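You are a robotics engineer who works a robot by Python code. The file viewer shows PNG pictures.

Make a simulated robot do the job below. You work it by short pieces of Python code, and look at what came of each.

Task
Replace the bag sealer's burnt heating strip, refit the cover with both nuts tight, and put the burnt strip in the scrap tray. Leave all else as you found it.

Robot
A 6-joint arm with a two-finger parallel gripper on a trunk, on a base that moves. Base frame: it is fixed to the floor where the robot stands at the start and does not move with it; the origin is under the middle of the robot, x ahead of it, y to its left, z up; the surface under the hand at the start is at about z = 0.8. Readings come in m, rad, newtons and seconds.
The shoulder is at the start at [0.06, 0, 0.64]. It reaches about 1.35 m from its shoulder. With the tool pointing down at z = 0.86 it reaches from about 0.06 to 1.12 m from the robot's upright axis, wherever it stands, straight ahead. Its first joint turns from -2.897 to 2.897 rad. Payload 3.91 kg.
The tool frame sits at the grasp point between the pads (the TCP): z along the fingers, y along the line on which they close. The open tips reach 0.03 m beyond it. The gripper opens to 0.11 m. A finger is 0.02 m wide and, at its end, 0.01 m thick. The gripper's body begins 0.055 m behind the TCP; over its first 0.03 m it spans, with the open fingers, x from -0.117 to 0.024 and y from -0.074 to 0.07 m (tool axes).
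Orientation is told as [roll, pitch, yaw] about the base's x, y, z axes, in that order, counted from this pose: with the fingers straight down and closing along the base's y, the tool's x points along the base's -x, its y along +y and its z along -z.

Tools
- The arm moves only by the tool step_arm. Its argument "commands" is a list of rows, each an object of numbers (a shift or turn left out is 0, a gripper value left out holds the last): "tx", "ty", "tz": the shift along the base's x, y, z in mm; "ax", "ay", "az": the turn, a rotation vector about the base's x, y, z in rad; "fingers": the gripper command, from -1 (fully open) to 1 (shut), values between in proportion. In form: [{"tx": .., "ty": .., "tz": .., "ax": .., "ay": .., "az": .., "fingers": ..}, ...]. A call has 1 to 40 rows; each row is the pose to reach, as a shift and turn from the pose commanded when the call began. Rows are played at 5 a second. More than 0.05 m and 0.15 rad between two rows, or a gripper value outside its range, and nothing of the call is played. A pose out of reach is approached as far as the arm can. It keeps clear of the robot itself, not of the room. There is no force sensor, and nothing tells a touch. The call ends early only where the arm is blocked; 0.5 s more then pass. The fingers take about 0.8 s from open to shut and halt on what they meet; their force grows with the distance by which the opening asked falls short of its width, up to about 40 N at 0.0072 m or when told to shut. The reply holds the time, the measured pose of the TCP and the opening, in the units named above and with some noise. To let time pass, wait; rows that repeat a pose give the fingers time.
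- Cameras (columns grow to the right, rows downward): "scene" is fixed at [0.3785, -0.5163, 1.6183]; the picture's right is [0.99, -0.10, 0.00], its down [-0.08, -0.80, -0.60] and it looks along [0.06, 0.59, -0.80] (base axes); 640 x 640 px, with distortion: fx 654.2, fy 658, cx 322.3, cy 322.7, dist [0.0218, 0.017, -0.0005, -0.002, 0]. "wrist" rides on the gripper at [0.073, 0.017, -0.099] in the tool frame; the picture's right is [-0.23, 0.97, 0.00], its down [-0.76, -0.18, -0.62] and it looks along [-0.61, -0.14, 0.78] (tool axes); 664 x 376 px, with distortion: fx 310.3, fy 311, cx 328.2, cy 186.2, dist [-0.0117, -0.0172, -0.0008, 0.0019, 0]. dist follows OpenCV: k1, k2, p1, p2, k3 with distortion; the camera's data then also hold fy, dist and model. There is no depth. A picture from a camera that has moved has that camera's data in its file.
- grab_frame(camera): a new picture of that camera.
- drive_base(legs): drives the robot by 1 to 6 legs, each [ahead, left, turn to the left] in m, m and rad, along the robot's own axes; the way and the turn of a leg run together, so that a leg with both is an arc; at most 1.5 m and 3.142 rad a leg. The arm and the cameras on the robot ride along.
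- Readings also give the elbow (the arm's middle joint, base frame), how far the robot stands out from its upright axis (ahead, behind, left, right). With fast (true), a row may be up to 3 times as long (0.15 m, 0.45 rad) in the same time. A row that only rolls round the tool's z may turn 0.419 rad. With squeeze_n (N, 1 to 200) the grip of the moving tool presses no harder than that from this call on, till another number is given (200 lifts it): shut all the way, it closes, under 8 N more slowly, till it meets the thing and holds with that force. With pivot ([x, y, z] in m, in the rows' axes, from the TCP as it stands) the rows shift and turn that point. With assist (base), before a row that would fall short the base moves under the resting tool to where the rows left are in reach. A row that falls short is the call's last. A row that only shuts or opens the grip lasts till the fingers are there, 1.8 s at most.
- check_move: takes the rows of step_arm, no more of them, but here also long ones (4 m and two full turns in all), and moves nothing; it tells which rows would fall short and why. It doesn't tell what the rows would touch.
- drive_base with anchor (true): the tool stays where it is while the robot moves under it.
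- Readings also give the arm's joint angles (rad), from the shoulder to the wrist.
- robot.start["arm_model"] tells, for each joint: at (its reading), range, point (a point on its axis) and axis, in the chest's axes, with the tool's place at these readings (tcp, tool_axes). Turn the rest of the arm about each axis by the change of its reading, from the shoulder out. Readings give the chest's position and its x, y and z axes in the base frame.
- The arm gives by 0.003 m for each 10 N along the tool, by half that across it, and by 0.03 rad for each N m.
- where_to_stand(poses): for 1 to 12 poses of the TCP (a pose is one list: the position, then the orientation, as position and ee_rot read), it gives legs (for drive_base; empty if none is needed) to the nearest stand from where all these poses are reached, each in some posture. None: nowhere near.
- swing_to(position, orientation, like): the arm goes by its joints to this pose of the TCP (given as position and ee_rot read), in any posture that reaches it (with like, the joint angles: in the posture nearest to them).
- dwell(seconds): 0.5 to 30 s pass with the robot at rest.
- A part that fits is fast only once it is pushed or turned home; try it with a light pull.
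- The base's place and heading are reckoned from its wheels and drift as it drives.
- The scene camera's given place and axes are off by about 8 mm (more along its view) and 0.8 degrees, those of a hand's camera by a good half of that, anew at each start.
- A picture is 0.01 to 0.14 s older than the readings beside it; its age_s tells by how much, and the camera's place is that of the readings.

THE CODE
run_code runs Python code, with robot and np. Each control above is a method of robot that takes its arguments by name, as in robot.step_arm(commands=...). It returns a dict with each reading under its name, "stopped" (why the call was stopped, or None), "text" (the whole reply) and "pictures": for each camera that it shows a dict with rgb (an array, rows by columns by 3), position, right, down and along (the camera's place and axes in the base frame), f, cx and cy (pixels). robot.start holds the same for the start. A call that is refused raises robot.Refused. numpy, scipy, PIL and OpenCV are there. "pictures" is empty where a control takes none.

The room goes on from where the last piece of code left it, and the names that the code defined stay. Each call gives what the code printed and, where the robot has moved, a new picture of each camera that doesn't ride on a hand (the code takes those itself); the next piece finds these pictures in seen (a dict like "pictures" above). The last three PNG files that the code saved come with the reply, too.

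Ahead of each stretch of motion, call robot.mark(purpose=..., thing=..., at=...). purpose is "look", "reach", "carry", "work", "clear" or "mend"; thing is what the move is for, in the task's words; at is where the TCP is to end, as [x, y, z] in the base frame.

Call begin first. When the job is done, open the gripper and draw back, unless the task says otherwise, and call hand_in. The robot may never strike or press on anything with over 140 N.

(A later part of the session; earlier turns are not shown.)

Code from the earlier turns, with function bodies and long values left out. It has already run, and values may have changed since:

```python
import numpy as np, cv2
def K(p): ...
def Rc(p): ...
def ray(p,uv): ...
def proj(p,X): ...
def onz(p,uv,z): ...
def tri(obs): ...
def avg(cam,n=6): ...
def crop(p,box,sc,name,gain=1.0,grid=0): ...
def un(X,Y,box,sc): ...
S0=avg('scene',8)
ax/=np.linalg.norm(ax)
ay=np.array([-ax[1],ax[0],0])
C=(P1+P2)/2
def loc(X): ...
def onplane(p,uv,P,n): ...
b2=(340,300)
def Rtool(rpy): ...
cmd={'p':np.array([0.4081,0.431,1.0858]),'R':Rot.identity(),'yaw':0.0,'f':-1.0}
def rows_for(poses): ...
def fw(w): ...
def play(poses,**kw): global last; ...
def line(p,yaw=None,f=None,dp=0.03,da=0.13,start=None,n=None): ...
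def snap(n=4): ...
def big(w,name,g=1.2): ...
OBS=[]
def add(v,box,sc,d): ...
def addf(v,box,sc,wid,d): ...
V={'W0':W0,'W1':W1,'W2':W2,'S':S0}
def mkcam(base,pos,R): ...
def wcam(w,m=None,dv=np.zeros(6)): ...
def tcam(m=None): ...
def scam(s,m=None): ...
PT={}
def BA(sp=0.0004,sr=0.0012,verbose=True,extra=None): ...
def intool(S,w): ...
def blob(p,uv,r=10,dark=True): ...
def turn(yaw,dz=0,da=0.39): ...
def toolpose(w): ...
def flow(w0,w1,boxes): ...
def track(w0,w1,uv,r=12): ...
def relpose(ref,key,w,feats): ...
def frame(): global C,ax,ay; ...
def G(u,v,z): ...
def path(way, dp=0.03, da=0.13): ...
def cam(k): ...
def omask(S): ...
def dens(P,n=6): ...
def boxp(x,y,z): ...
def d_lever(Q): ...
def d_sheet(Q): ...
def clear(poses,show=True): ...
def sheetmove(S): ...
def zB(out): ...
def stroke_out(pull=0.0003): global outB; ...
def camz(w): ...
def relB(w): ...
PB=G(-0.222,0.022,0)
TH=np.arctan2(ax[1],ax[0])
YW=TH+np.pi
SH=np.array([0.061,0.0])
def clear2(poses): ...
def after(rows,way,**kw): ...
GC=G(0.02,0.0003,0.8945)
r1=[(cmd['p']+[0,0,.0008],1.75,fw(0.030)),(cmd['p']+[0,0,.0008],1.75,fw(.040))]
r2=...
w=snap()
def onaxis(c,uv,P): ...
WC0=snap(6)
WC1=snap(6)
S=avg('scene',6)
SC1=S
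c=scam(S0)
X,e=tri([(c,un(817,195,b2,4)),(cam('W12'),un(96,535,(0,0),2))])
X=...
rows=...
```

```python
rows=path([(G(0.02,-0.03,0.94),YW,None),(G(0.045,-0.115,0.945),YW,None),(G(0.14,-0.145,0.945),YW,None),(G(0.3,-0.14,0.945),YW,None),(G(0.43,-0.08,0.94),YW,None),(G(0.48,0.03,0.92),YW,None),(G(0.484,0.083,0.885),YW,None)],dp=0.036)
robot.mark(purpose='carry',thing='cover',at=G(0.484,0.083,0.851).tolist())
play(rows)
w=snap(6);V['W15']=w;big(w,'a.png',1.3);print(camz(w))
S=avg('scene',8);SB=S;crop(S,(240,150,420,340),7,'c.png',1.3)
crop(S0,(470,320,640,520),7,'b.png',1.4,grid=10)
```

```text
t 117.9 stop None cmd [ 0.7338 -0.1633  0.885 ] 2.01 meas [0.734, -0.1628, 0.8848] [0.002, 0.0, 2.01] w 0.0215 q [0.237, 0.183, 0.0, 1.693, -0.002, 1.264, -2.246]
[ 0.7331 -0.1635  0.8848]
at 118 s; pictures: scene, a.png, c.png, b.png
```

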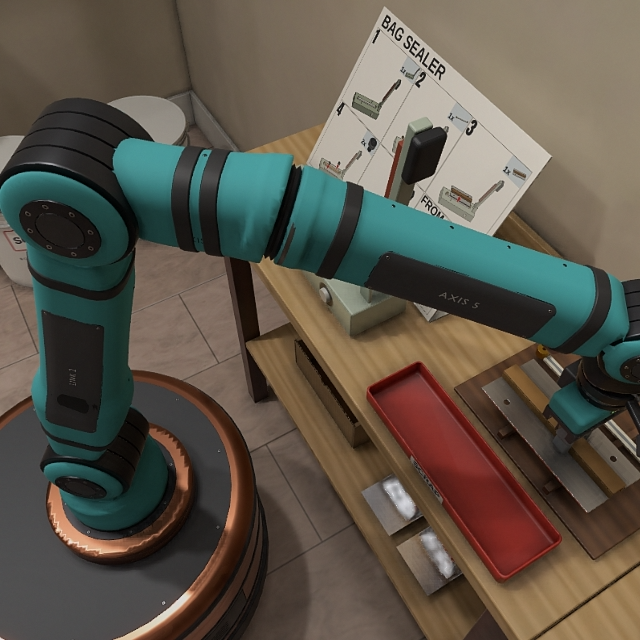

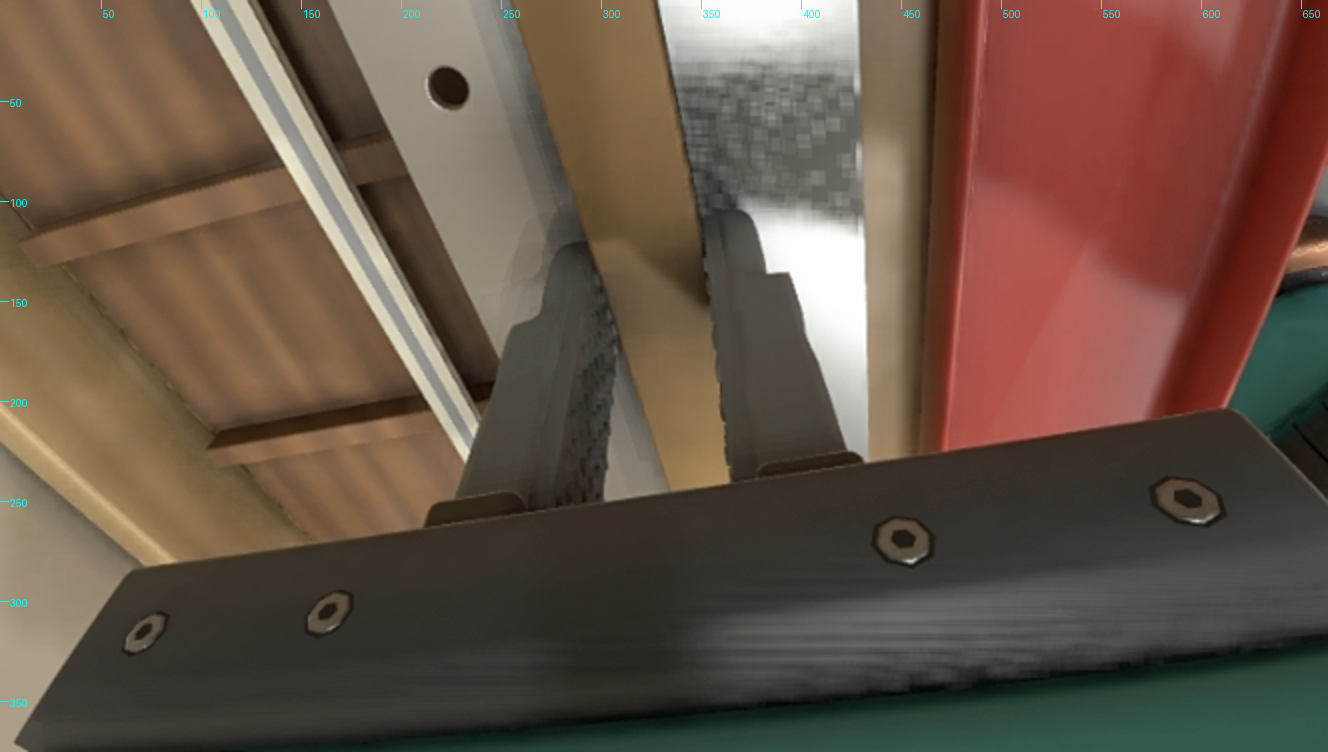

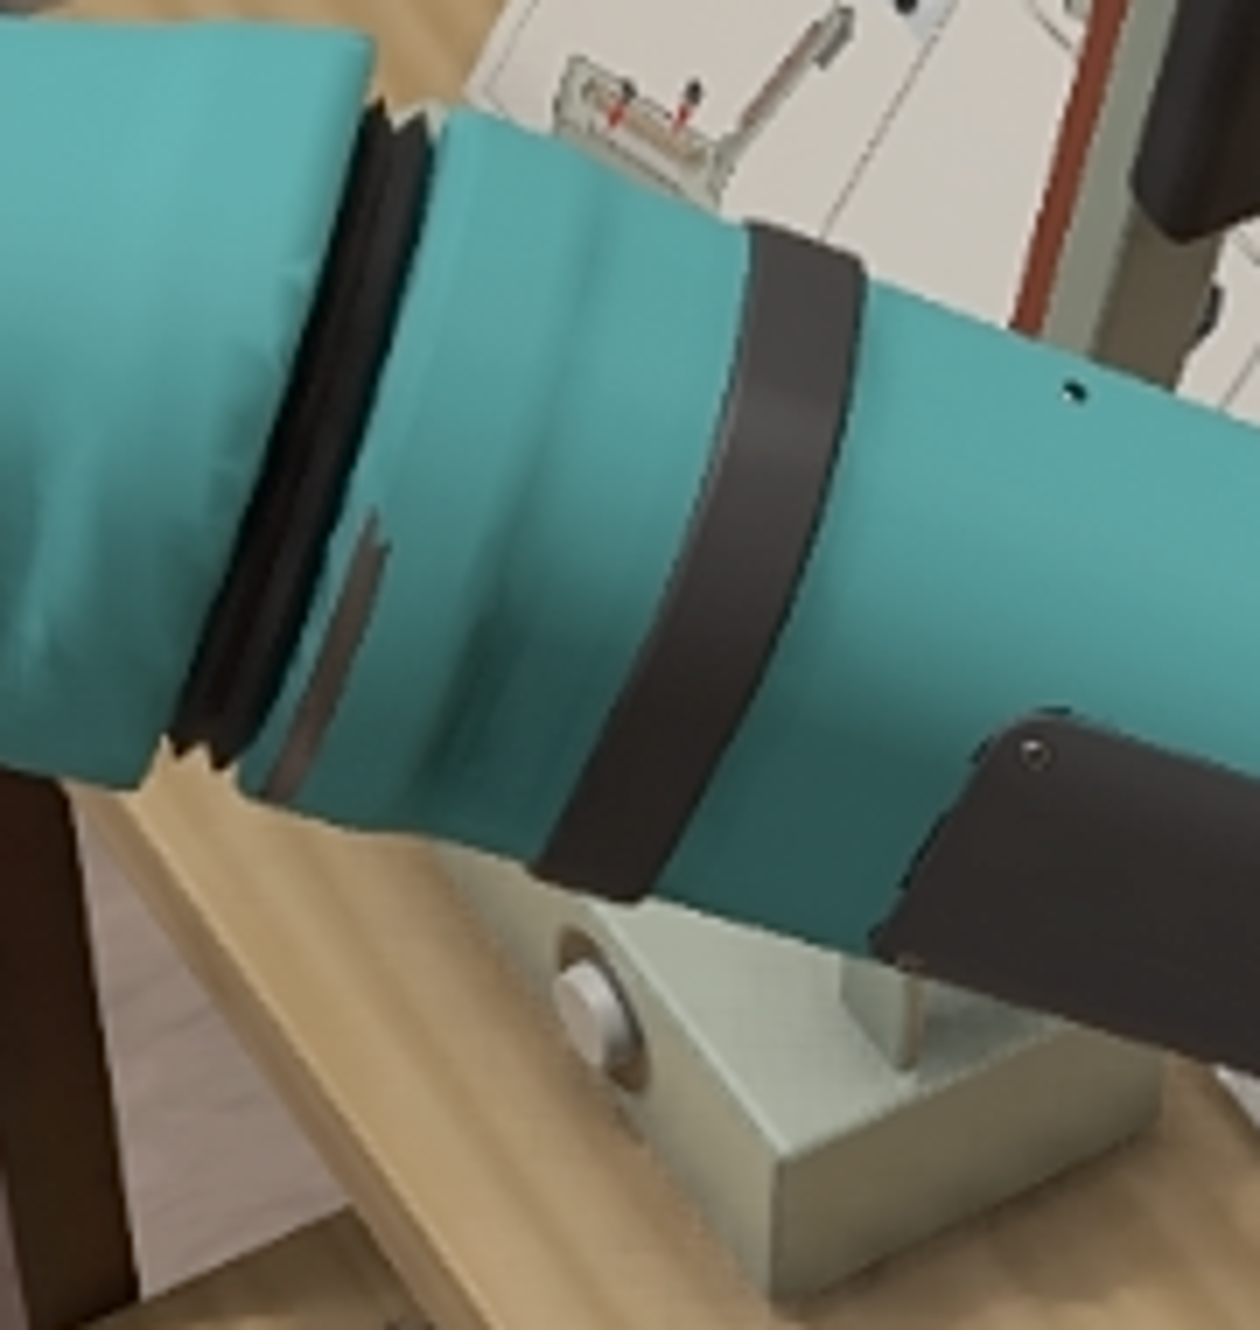

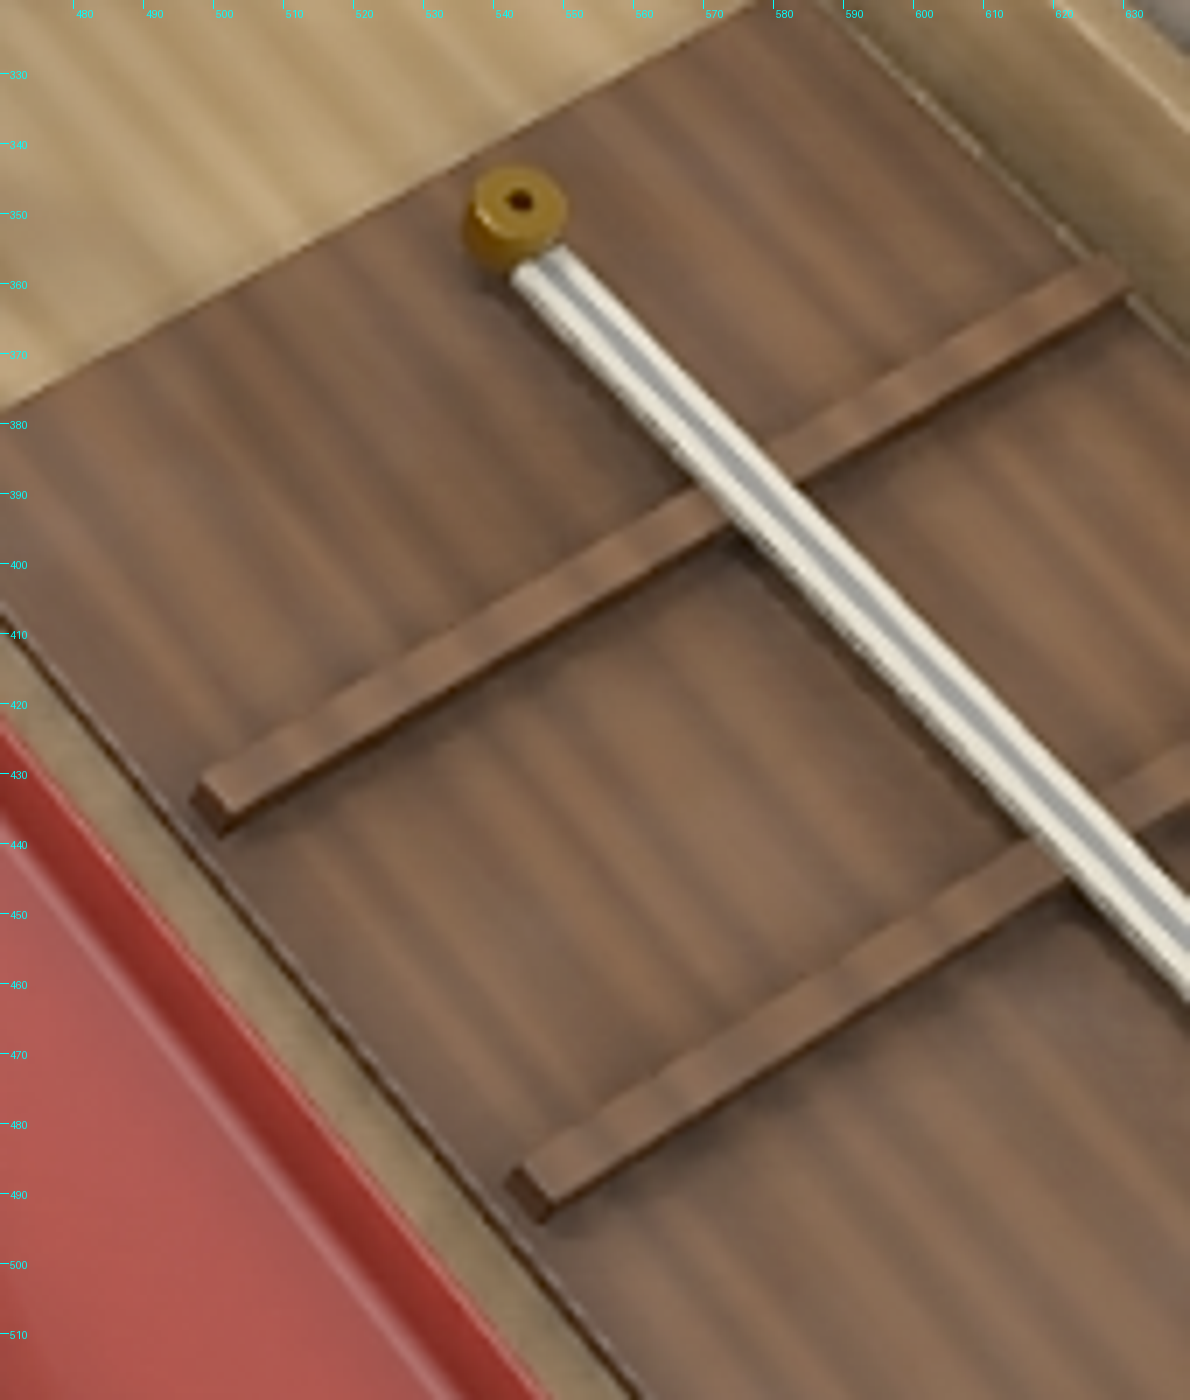

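```python
c=scam(S0);w=V['W15'];cw=wcam(w)
for a,b in [((1104,257),(220,467)),((1130,290),(205,449))]:
    X,e=tri([(c,un(*a,(470,320),7)),(cw,un(*b,(0,0),2))]);print(loc(X),e)
holeA=G(0.484-0.02-0.065,0.083-0.0308-0.0003,0.885-0.033)
pr=proj(c,holeA)[0];print(pr,blob(SB,pr,6))
print(proj(c,G(-0.065,-0.0308,.8965))[0],blob(SC1,proj(c,G(-0.065,-0.0308,.8965))[0],5))
crop(w,(0,0,260,250),5,'a.png',1.4,grid=10)
crop(SB,(470,340,640,530),6,'b.png',1.4,grid=10)
```

```text
[0.4167 0.2754 0.8168] [np.float64(0.0022988619609236515), np.float64(0.0022988619609235986)]
[0.425  0.2763 0.8148] [np.float64(0.0016568106408265686), np.float64(0.0016568106408267273)]
[504.70234575 402.28376493] (array([506.22841563, 401.86064829]), np.float64(23.083916083916083))
[284.51788378 192.61804425] (array([284.84755134, 191.85781991]), np.float64(7.275862068965516))
at 118 s; pictures: a.png, b.png
```

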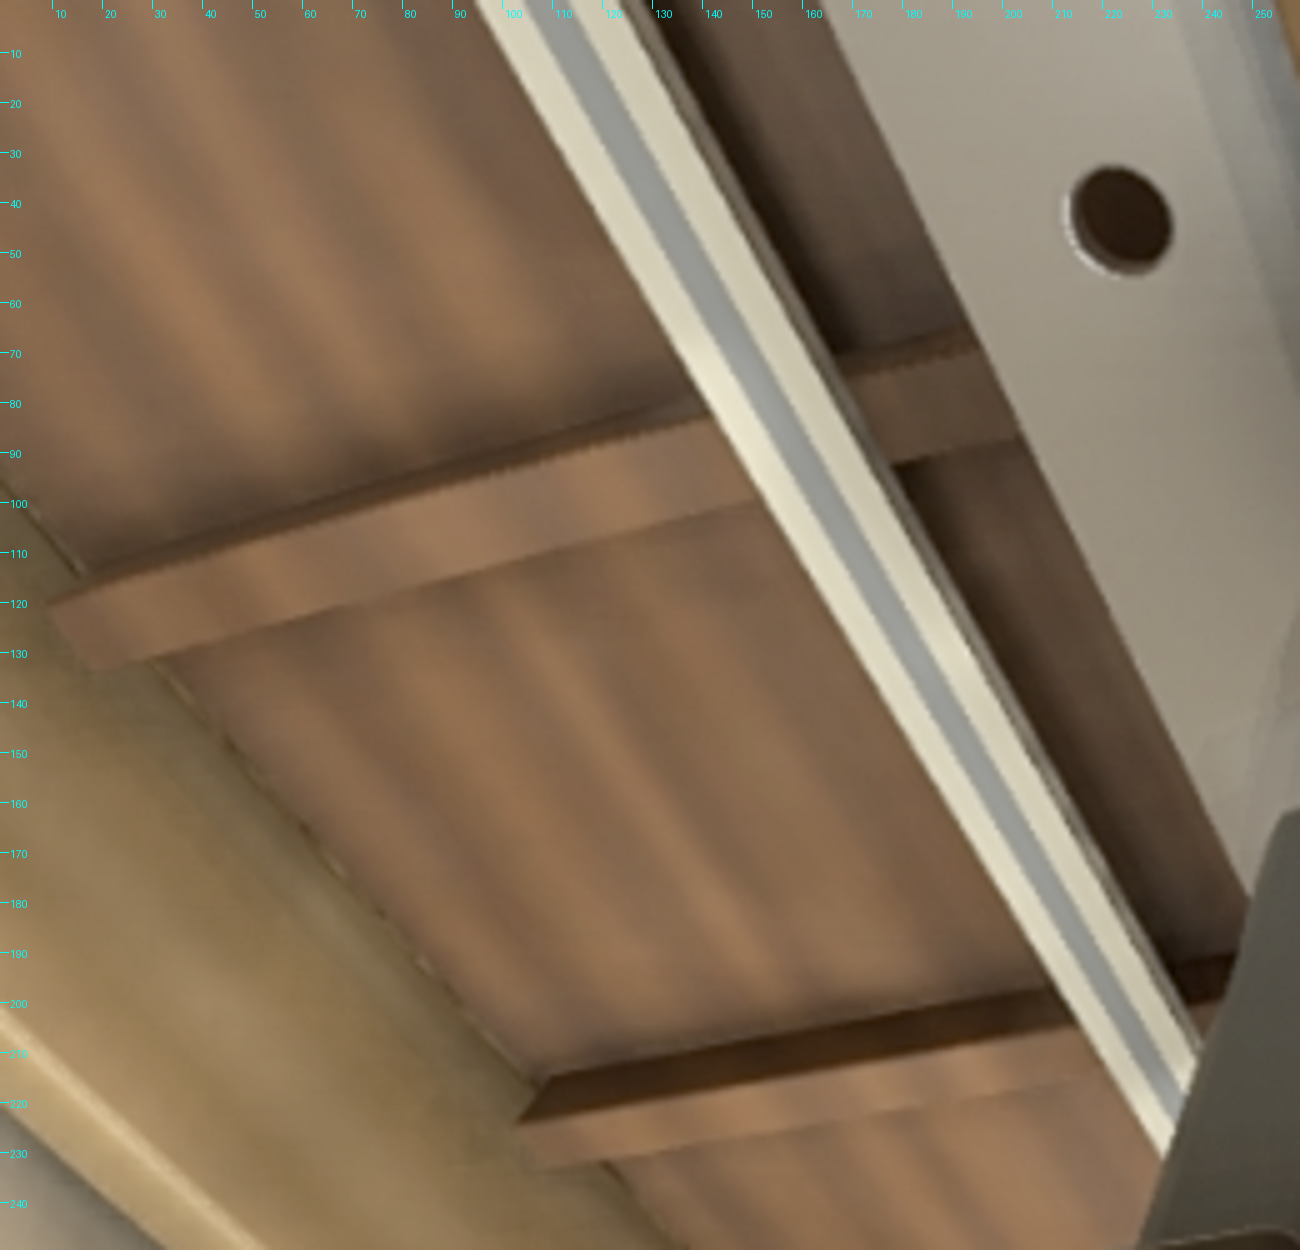

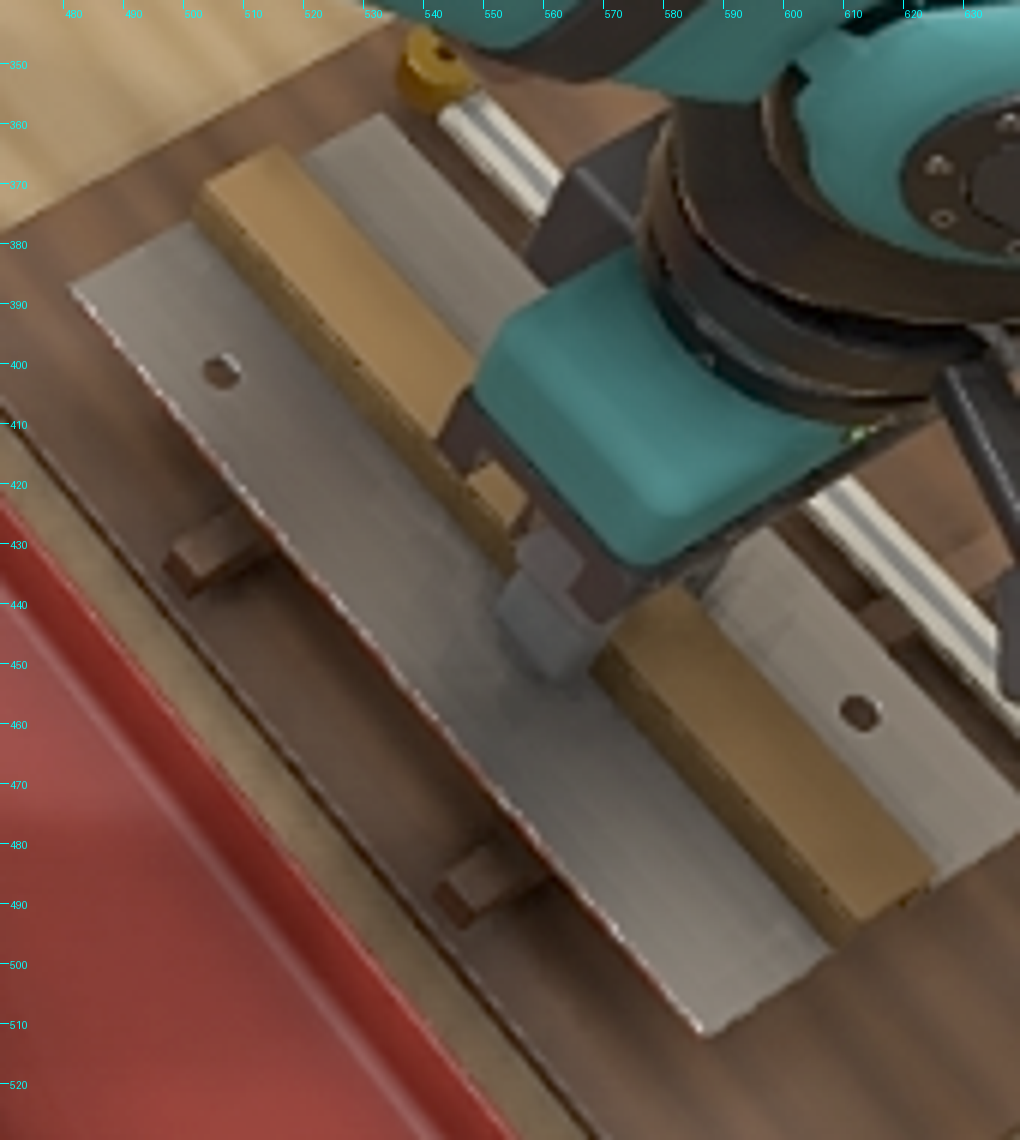

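```python
add('S',(470,340),6,dict(C1b=(68,287),C2b=(381,113),C3b=(704,1036),R1b=(204,180),R2b=(278,141),R3b=(856,924),R4b=(934,882),hAb=(223,371),hBb=(860,712)))
add('W15',(0,0),5,dict(r1m=(545,1168),r1p=(517,1122),hBb=(1119,221)))
add('S',(470,320),7,dict(r1m=(1104,257),r1p=(1130,290),eyeL=(520,201)))
add('W12',(0,0),2,dict(eyeL=(96,535)))
DEL=V['W15']['cmd'][0]-GC
def fixed(k):
    b=k[:-1]
    return (PT[b] if b in PT else np.r_[PT['nutA' if b=='hA' else 'nutB'][:2],0.8615])+DEL
FX={k:fixed(k) for k in('C1b','C2b','C3b','R1b','R2b','R3b','R4b','hAb','hBb')}
for k in FX:
    PT[k]=FX[k].copy()
    if k!='hBb': OBS.append(('none',k,np.zeros(2)))
extra=lambda X:np.concatenate([(X[k]-FX[k])/0.001 for k in FX])
BA(sp=0.0006,sr=0.0015,extra=extra)
```

```text
W0 rms 0.35 {'R3': (np.float64(-0.5), np.float64(-0.7)), 'G2': (np.float64(0.1), np.float64(-1.0))}
W1 rms 0.2 {}
W2 rms 0.27 {}
S rms 0.23 {'R4': (np.float64(0.6), np.float64(-0.7))}
W3 rms 0.12 {}
W4 rms 0.22 {}
W5 rms 0.21 {}
W6 rms 0.21 {}
W7 rms 0.15 {}
W9 rms 0.16 {}
W10 rms 0.23 {}
W11 rms 0.2 {}
W12 rms 0.19 {}
W13 rms 0.14 {}
W15 rms 0.01 {}
fing [[-1.1, -0.5], [0.1, 0.0], [-0.3, -0.0], [0.1, -0.8], [0.3, 0.0], [0.3, 0.4], [0.1, 0.4], [0.3, -0.2], [-0.3, 0.3], [-0.1, -0.0], [-0.2, 0.2], [0.4, -0.1], [0.3, 0.5], [-0.2, -0.1]]
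m [-0.0065 -0.0012  0.0067  0.0055 -0.002  -0.0031] [0.0003 0.0003 0.0007 0.0015 0.0017 0.0013]
s [ 0.0097  0.0009 -0.0048  0.0064  0.0027  0.0122] fg [0.0096 0.0302 0.0006]
{'W0': [0.0004, 0.0009, -0.0003, -0.0005, 0.0007, 0.0008], 'W1': [0.0004, -0.0002, 0.0, -0.0001, -0.0003, 0.0005], 'W2': [-0.0007, -0.0004, -0.0, -0.0002, 0.0005, 0.001], 'W3': [-0.0001, -0.0003, 0.0001, -0.0002, -0.0001, 0.0003], 'W4': [-0.0001, 0.0003, 0.0002, -0.0, 0.0001, -0.0006], 'W5': [-0.0001, 0.0001, -0.0, -0.0006, 0.0002, -0.0002], 'W6': [-0.0002, -0.0001, 0.0001, 0.0002, -0.0001, 0.0005], 'W7': [0.0002, -0.0003, 0.0, 0.0005, -0.0006, -0.0007], 'W9': [0.0003, 0.0001, -0.0, 0.0014, -0.0, -0.0005], 'W10': [0.0, 0.0004, 0.0, 0.0, 0.0004, -0.0001], 'W11': [-0.0006, 0.0002, -0.0003, 0.0003, -0.0002, -0.0007], 'W12': [-0.0002, -0.0001, -0.0002, 0.0002, -0.0011, -0.0005], 'W13': [0.0002, -0.0006, 0.0, -0.0002, 0.0001, 0.0002], 'WB1': [-0.0, 0.0, -0.0, -0.0, -0.0, 0.0], 'W14': [-0.0, 0.0, -0.0, -0.0, -0.0, -0.0], 'W15': [0.0002, -0.0001, 0.0001, 0.0, -0.0002, -0.0002]}
C1 [0.3697 0.3102 0.8614] [0.0002 0.0002 0.0007] [-0.0993 -0.0455  0.8614]
C1b [ 0.6415 -0.0747  0.8522] [0.0006 0.0007 0.0009] [0.3646 0.0371 0.8522]
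C2 [0.452  0.349  0.8612] [0.0003 0.0003 0.0008] [-0.0995  0.0455  0.8612]
C2b [ 0.7245 -0.0356  0.8525] [0.0006 0.0007 0.0009] [0.3645 0.1288 0.8525]
C3 [0.4544 0.1295 0.8608] [0.0003 0.0004 0.0008] [ 0.1002 -0.0456  0.8608]
C3b [ 0.7263 -0.2549  0.8517] [0.0006 0.0006 0.0009] [0.5637 0.0373 0.8517]
C4 [0.5366 0.1689 0.8611] [0.0004 0.0003 0.0009] [0.0995 0.0456 0.8611]
G1 [0.5013 0.3346 0.8104] [0.0004 0.0004 0.0009] [-0.0655  0.084   0.8104]
G2 [0.5621 0.3591 0.9235] [0.0006 0.0004 0.0009] [-0.0619  0.1495  0.9235]
G3 [0.5523 0.2105 0.812 ] [0.0004 0.0004 0.001 ] [0.0685 0.0774 0.812 ]
R1 [0.4014 0.325  0.8762] [0.0002 0.0002 0.0008] [-0.0993 -0.0104  0.8762]
R1b [ 0.6734 -0.0591  0.8674] [0.0006 0.0007 0.0009] [0.364  0.0726 0.8674]
R2 [0.4204 0.3343 0.8759] [0.0002 0.0002 0.0008] [-0.0996  0.0106  0.8759]
R2b [ 0.6927 -0.0502  0.8671] [0.0006 0.0007 0.0009] [0.3642 0.0939 0.8671]
R3 [0.4859 0.145  0.8757] [0.0003 0.0003 0.0008] [ 0.0996 -0.0105  0.8757]
R3b [ 0.7574 -0.2403  0.8662] [0.0006 0.0006 0.0009] [0.5637 0.0716 0.8662]
R4 [0.5049 0.1541 0.8765] [0.0003 0.0003 0.0008] [0.0994 0.0106 0.8765]
R4b [ 0.776  -0.233   0.8663] [0.0007 0.0007 0.0011] [0.565  0.0916 0.8663]
SBL [0.4434 0.4649 0.8027] [0.0005 0.0005 0.001 ] [-0.2081  0.087   0.8027]
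SD [0.45   0.4577 0.8088] [0.0005 0.0006 0.0011] [-0.1988  0.0899  0.8088]
eyeL [ 0.7553 -0.0053  0.8292] [0.0006 0.0006 0.0011] [0.3501 0.1696 0.8292]
hAb [ 0.6703 -0.0993  0.8525] [0.0006 0.0007 0.0009] [0.3991 0.0527 0.8525]
hBb [ 0.7812 -0.1908  0.8524] [0.0005 0.0005 0.0009] [0.5291 0.1142 0.8524]
nutA [0.3976 0.2852 0.8904] [0.0002 0.0003 0.0008] [-0.0648 -0.0308  0.8904]
nutB [0.5085 0.1938 0.8905] [0.0003 0.0003 0.0007] [0.065  0.0307 0.8905]
pin1 [0.4043 0.3434 0.8823] [0.0002 0.0002 0.0007] [-0.1147 -0.      0.8823]
pin2 [0.5018 0.1356 0.8822] [0.0003 0.0004 0.0008] [ 1.148e-01 -1.000e-04  8.822e-01]
r1m [ 0.8771 -0.0224  0.8174] [0.0014 0.0018 0.002 ] [0.4173 0.2726 0.8174]
r1p [ 0.8809 -0.0294  0.8151] [0.0015 0.0019 0.0021] [0.4253 0.273  0.8151]
at 118 s; pictures: none, as the robot has not moved
```

```python
frame()
PK=cmd['p'].copy();PK[2]=0.8503
play(line(PK+[0,0,.009],dp=0.013)+[(PK+[0,0,.004],YW,1.),(PK+[0,0,.0015],YW,1.),(PK,YW,1.)])
w=snap(6);V['W16']=w;big(w,'a.png',1.3);print(camz(w))
print(flow(V['W15'],w,[(205,25,245,62)]))
crop(w,(0,0,260,260),5,'b.png',1.4,grid=10)
```

```text
t 119.0 stop None cmd [ 0.7338 -0.1633  0.8503] 2.01 meas [0.7339, -0.1623, 0.8528] [0.005, 0.002, 2.011] w 0.0215 q [0.236, 0.197, 0.0, 1.737, -0.005, 1.206, -2.243]
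[ 0.7321 -0.1643  0.8521]
[(-0.08, 0.01, 0.995)]
at 119 s; pictures: scene, a.png, b.png
```

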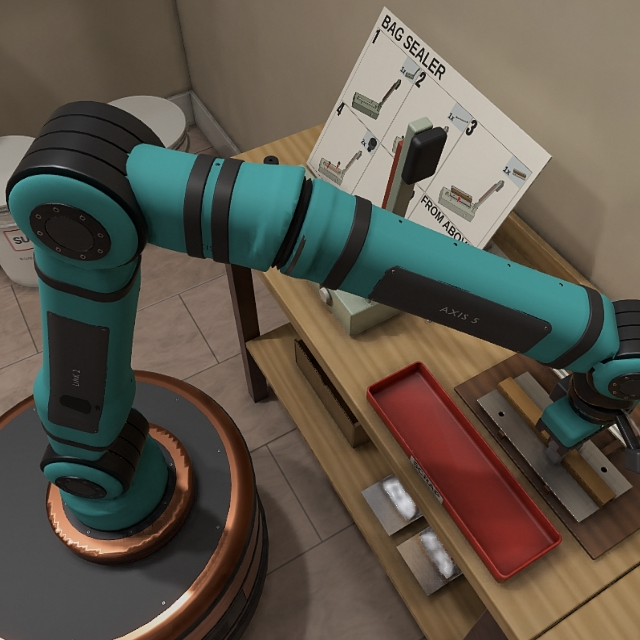

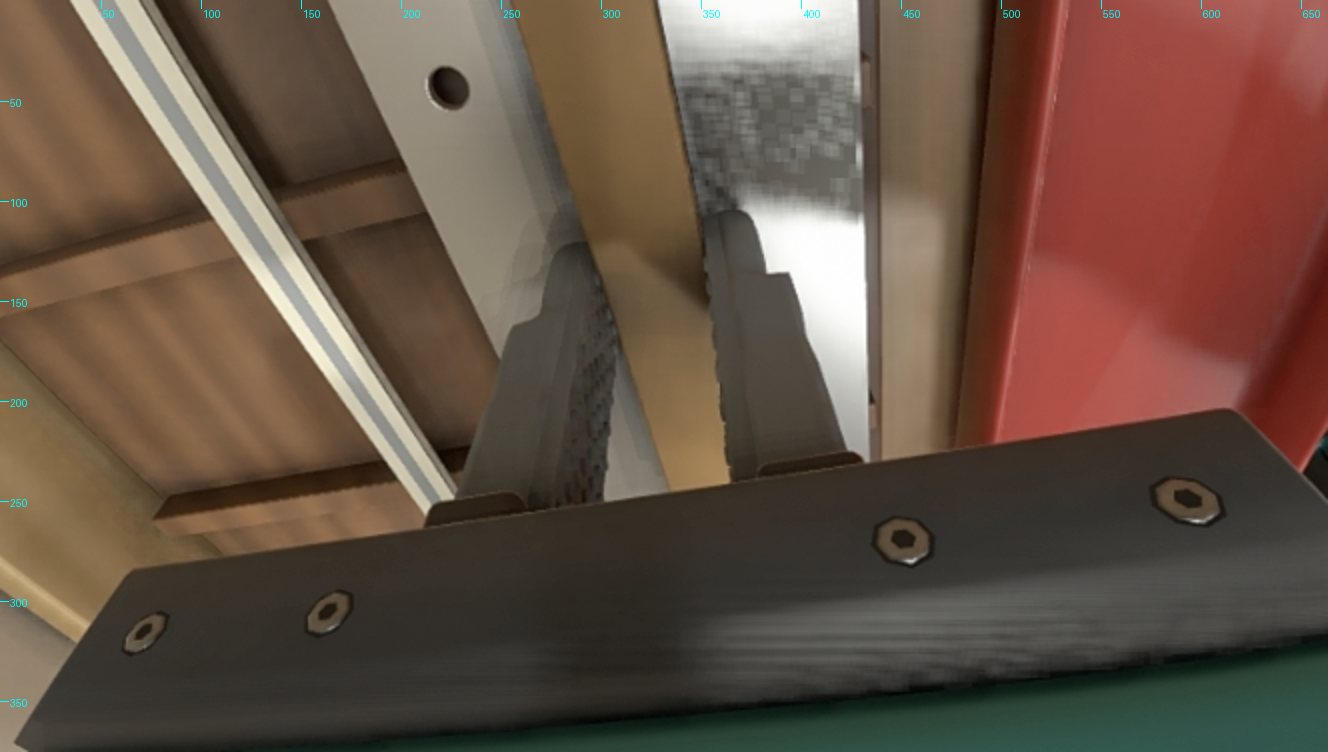

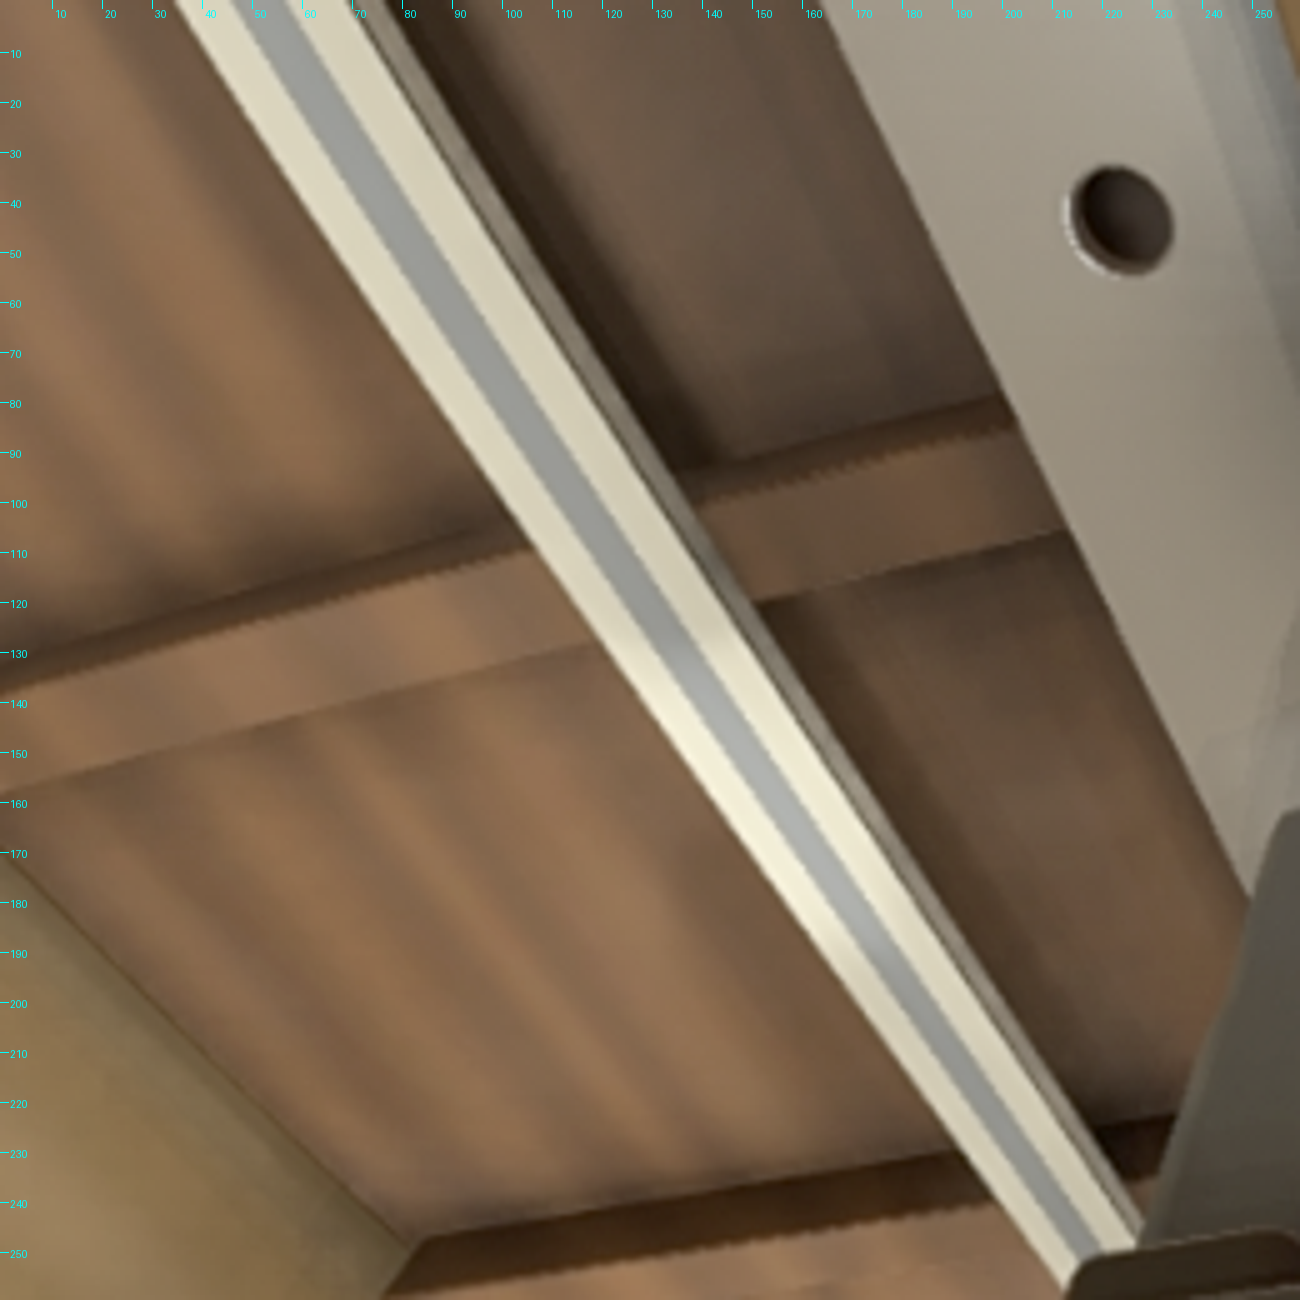

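```python
PKc=PK+[0,0,0.002]
r1=[(PKc,YW,fw(0.026)),(PKc,YW,fw(.036))]
r2=after(r1,[(PKc+[0,0,.03],YW,None),(G(0.478,0.03,0.925),YW,None),(G(0.42,-0.085,0.94),YW,None),(G(0.3,-0.135,0.945),YW,None),(G(0.14,-0.135,0.945),YW,None),(G(0.045,-0.09,0.945),YW,fw(.03)),(G(0.022,-0.02,0.94),YW,None),(GC+[0,0,.03],YW,None)],dp=0.036)
clear2(r1+r2)
robot.mark(purpose='clear',thing='cover',at=(PKc+[0,0,.03]).tolist())
play(r1+r2[:1])
WK=snap(6);big(WK,'b.png',1.3)
robot.mark(purpose='reach',thing='burnt heating strip',at=(GC+[0,0,.003]).tolist())
play(r2[1:])
w=snap(6);V['W17']=w;big(w,'a.png',1.5);print(camz(w))
S=avg('scene',8);SD=S;crop(S,(240,150,420,340),7,'c.png',1.3)
```

```text
{}
forearm-lever (0.065, 16)
t 120.0 stop None cmd [ 0.7338 -0.1633  0.8817] 2.01 meas [0.7337, -0.1615, 0.8823] [0.005, -0.001, 2.009] w 0.0368 q [0.236, 0.185, 0.0, 1.696, -0.003, 1.258, -2.244]
t 124.9 stop None cmd [0.4618 0.2216 0.9245] 2.01 meas [0.4634, 0.2232, 0.9266] [0.003, -0.001, 2.007] w 0.0302 q [-0.504, -0.215, 0.0, 2.049, 0.0, 1.311, -1.503]
[0.463  0.2212 0.9251]
at 125 s; pictures: scene, b.png, a.png, c.png
```

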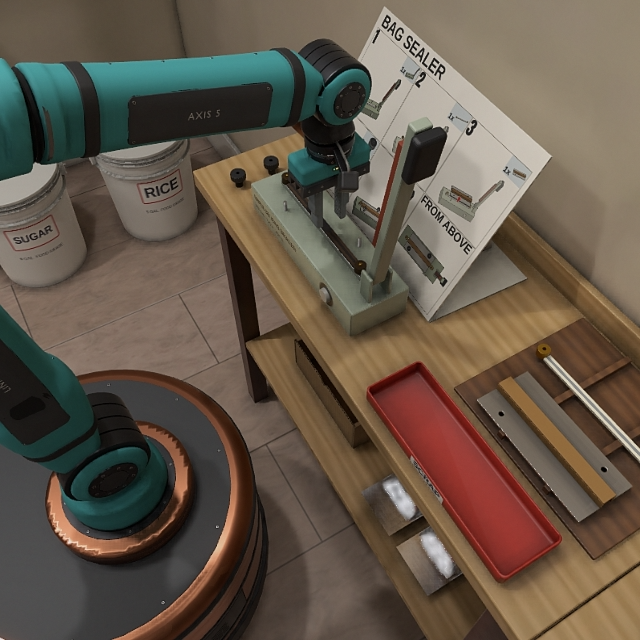

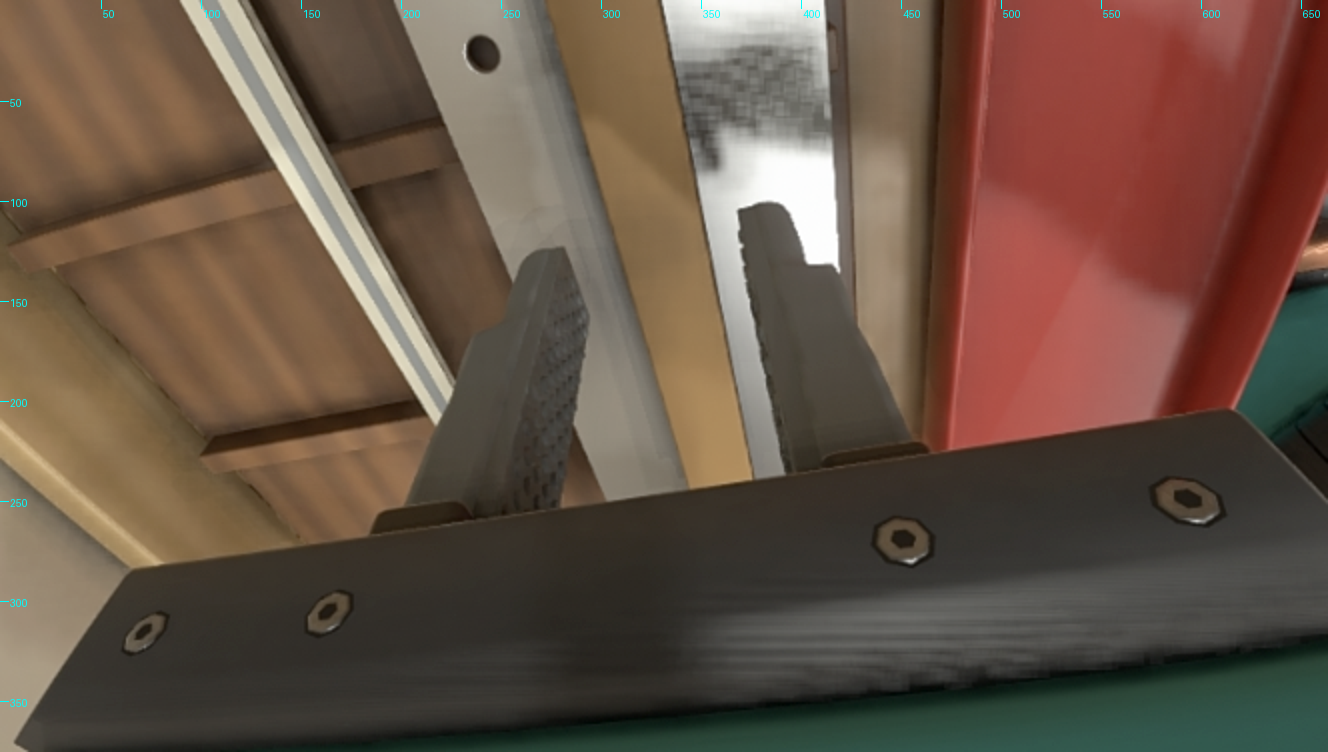

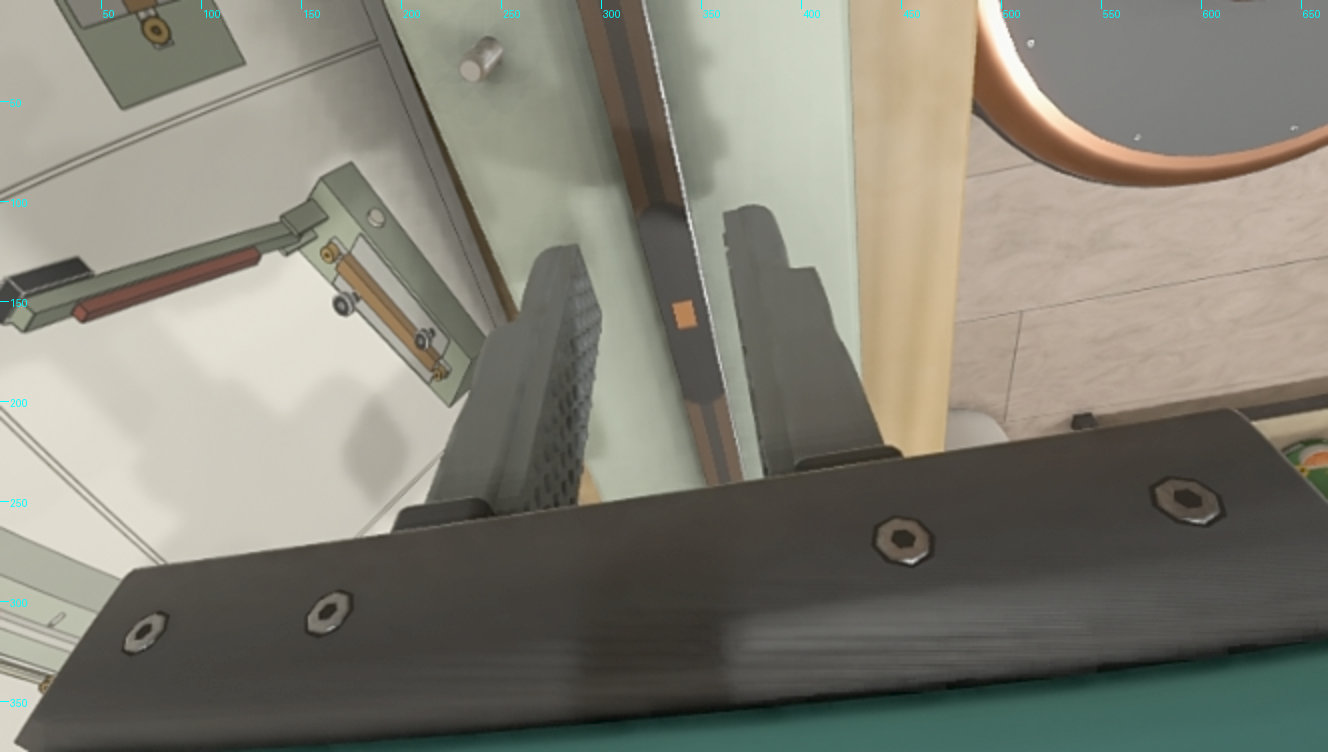

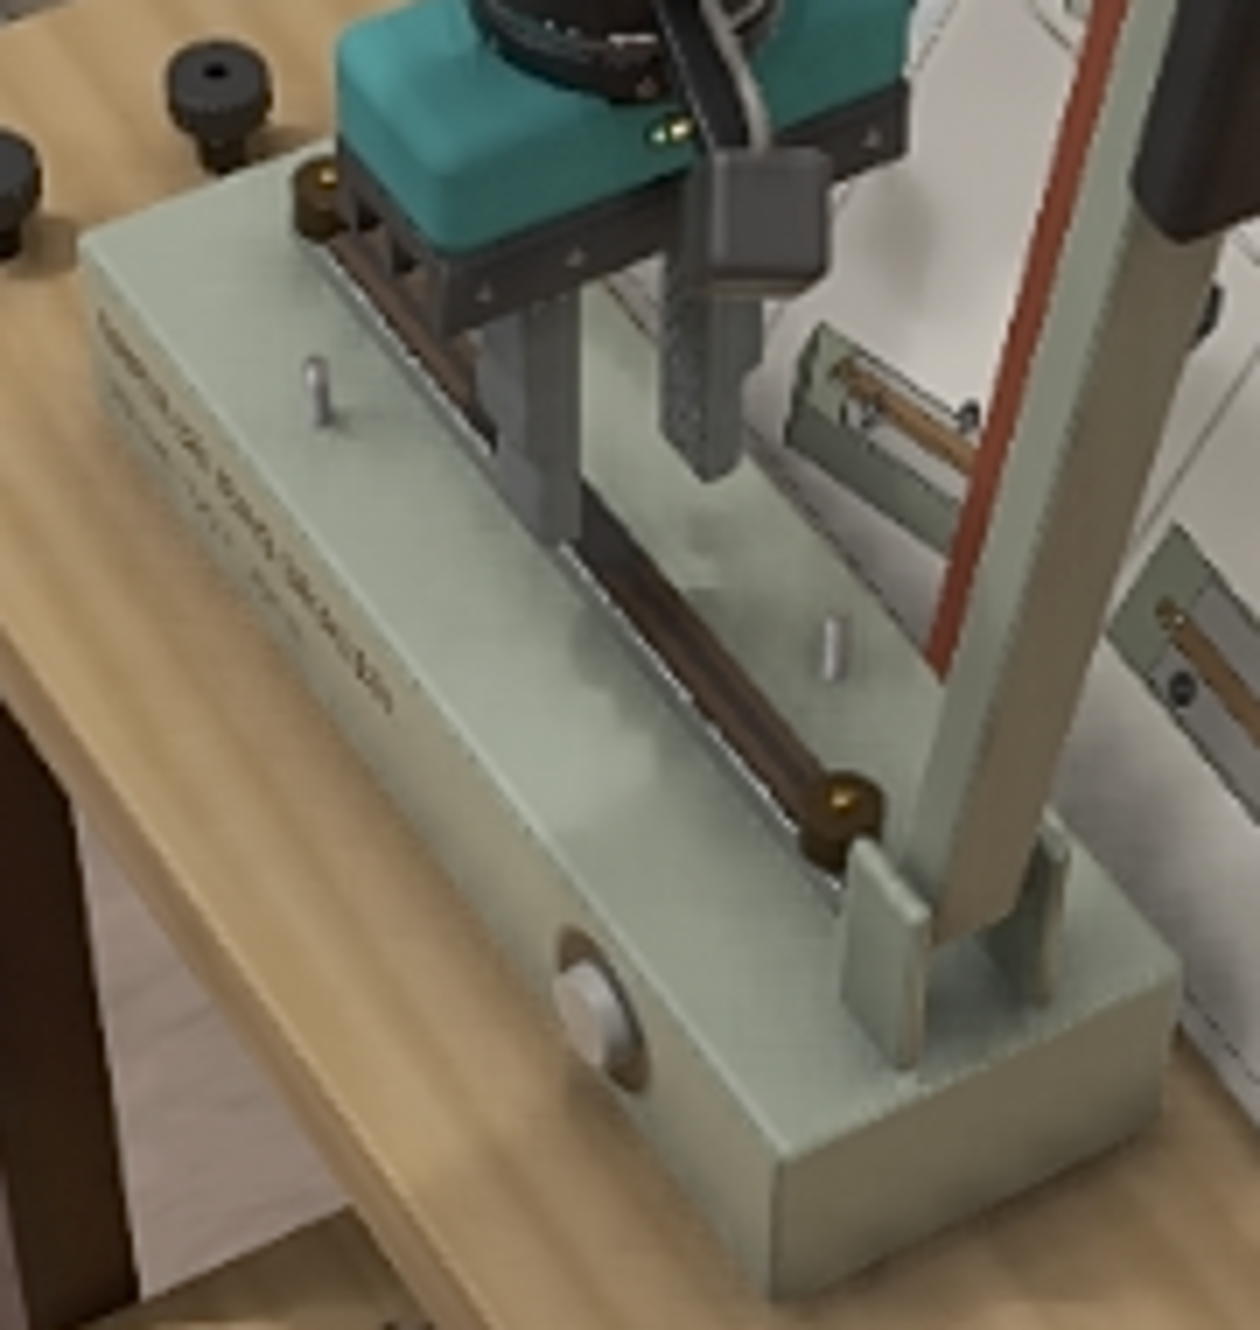

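```python
def atv(k,uv,v): return loc(onplane(cam(k),uv,C+v*ay,ay))
c7=cam('W7')
for z in(.865,.867,.868,.869,.870): print(z,loc(onz(c7,un(866,572,(0,130),6),z)),loc(onz(c7,un(932,675,(0,130),6),z)))
for z in(.858,.859,.860): print('bot',z,loc(onz(c7,un(912,492,(0,130),6),z)),loc(onz(c7,un(976,600,(0,130),6),z)))
crop(V['W12'],(205,35,255,100),18,'a.png',2.0,grid=5)
crop(V['W7'],(80,205,170,270),14,'b.png',2.0,grid=5)
crop(V['W17'],(270,0,400,250),6,'c.png',1.8,grid=10)
```

```text
0.865 [-0.1219 -0.003   0.865 ] [-0.1221  0.0105  0.865 ]
0.867 [-0.1238 -0.005   0.867 ] [-0.124   0.0083  0.867 ]
0.868 [-0.1247 -0.006   0.868 ] [-0.1249  0.0072  0.868 ]
0.869 [-0.1256 -0.0069  0.869 ] [-0.1258  0.0061  0.869 ]
0.87 [-0.1265 -0.0079  0.87  ] [-0.1267  0.005   0.87  ]
bot 0.858 [-0.1241 -0.0059  0.858 ] [-0.1243  0.0081  0.858 ]
bot 0.859 [-0.125  -0.0068  0.859 ] [-0.1252  0.007   0.859 ]
bot 0.86 [-0.1259 -0.0077  0.86  ] [-0.126  0.006  0.86 ]
at 125 s; pictures: a.png, b.png, c.png
```

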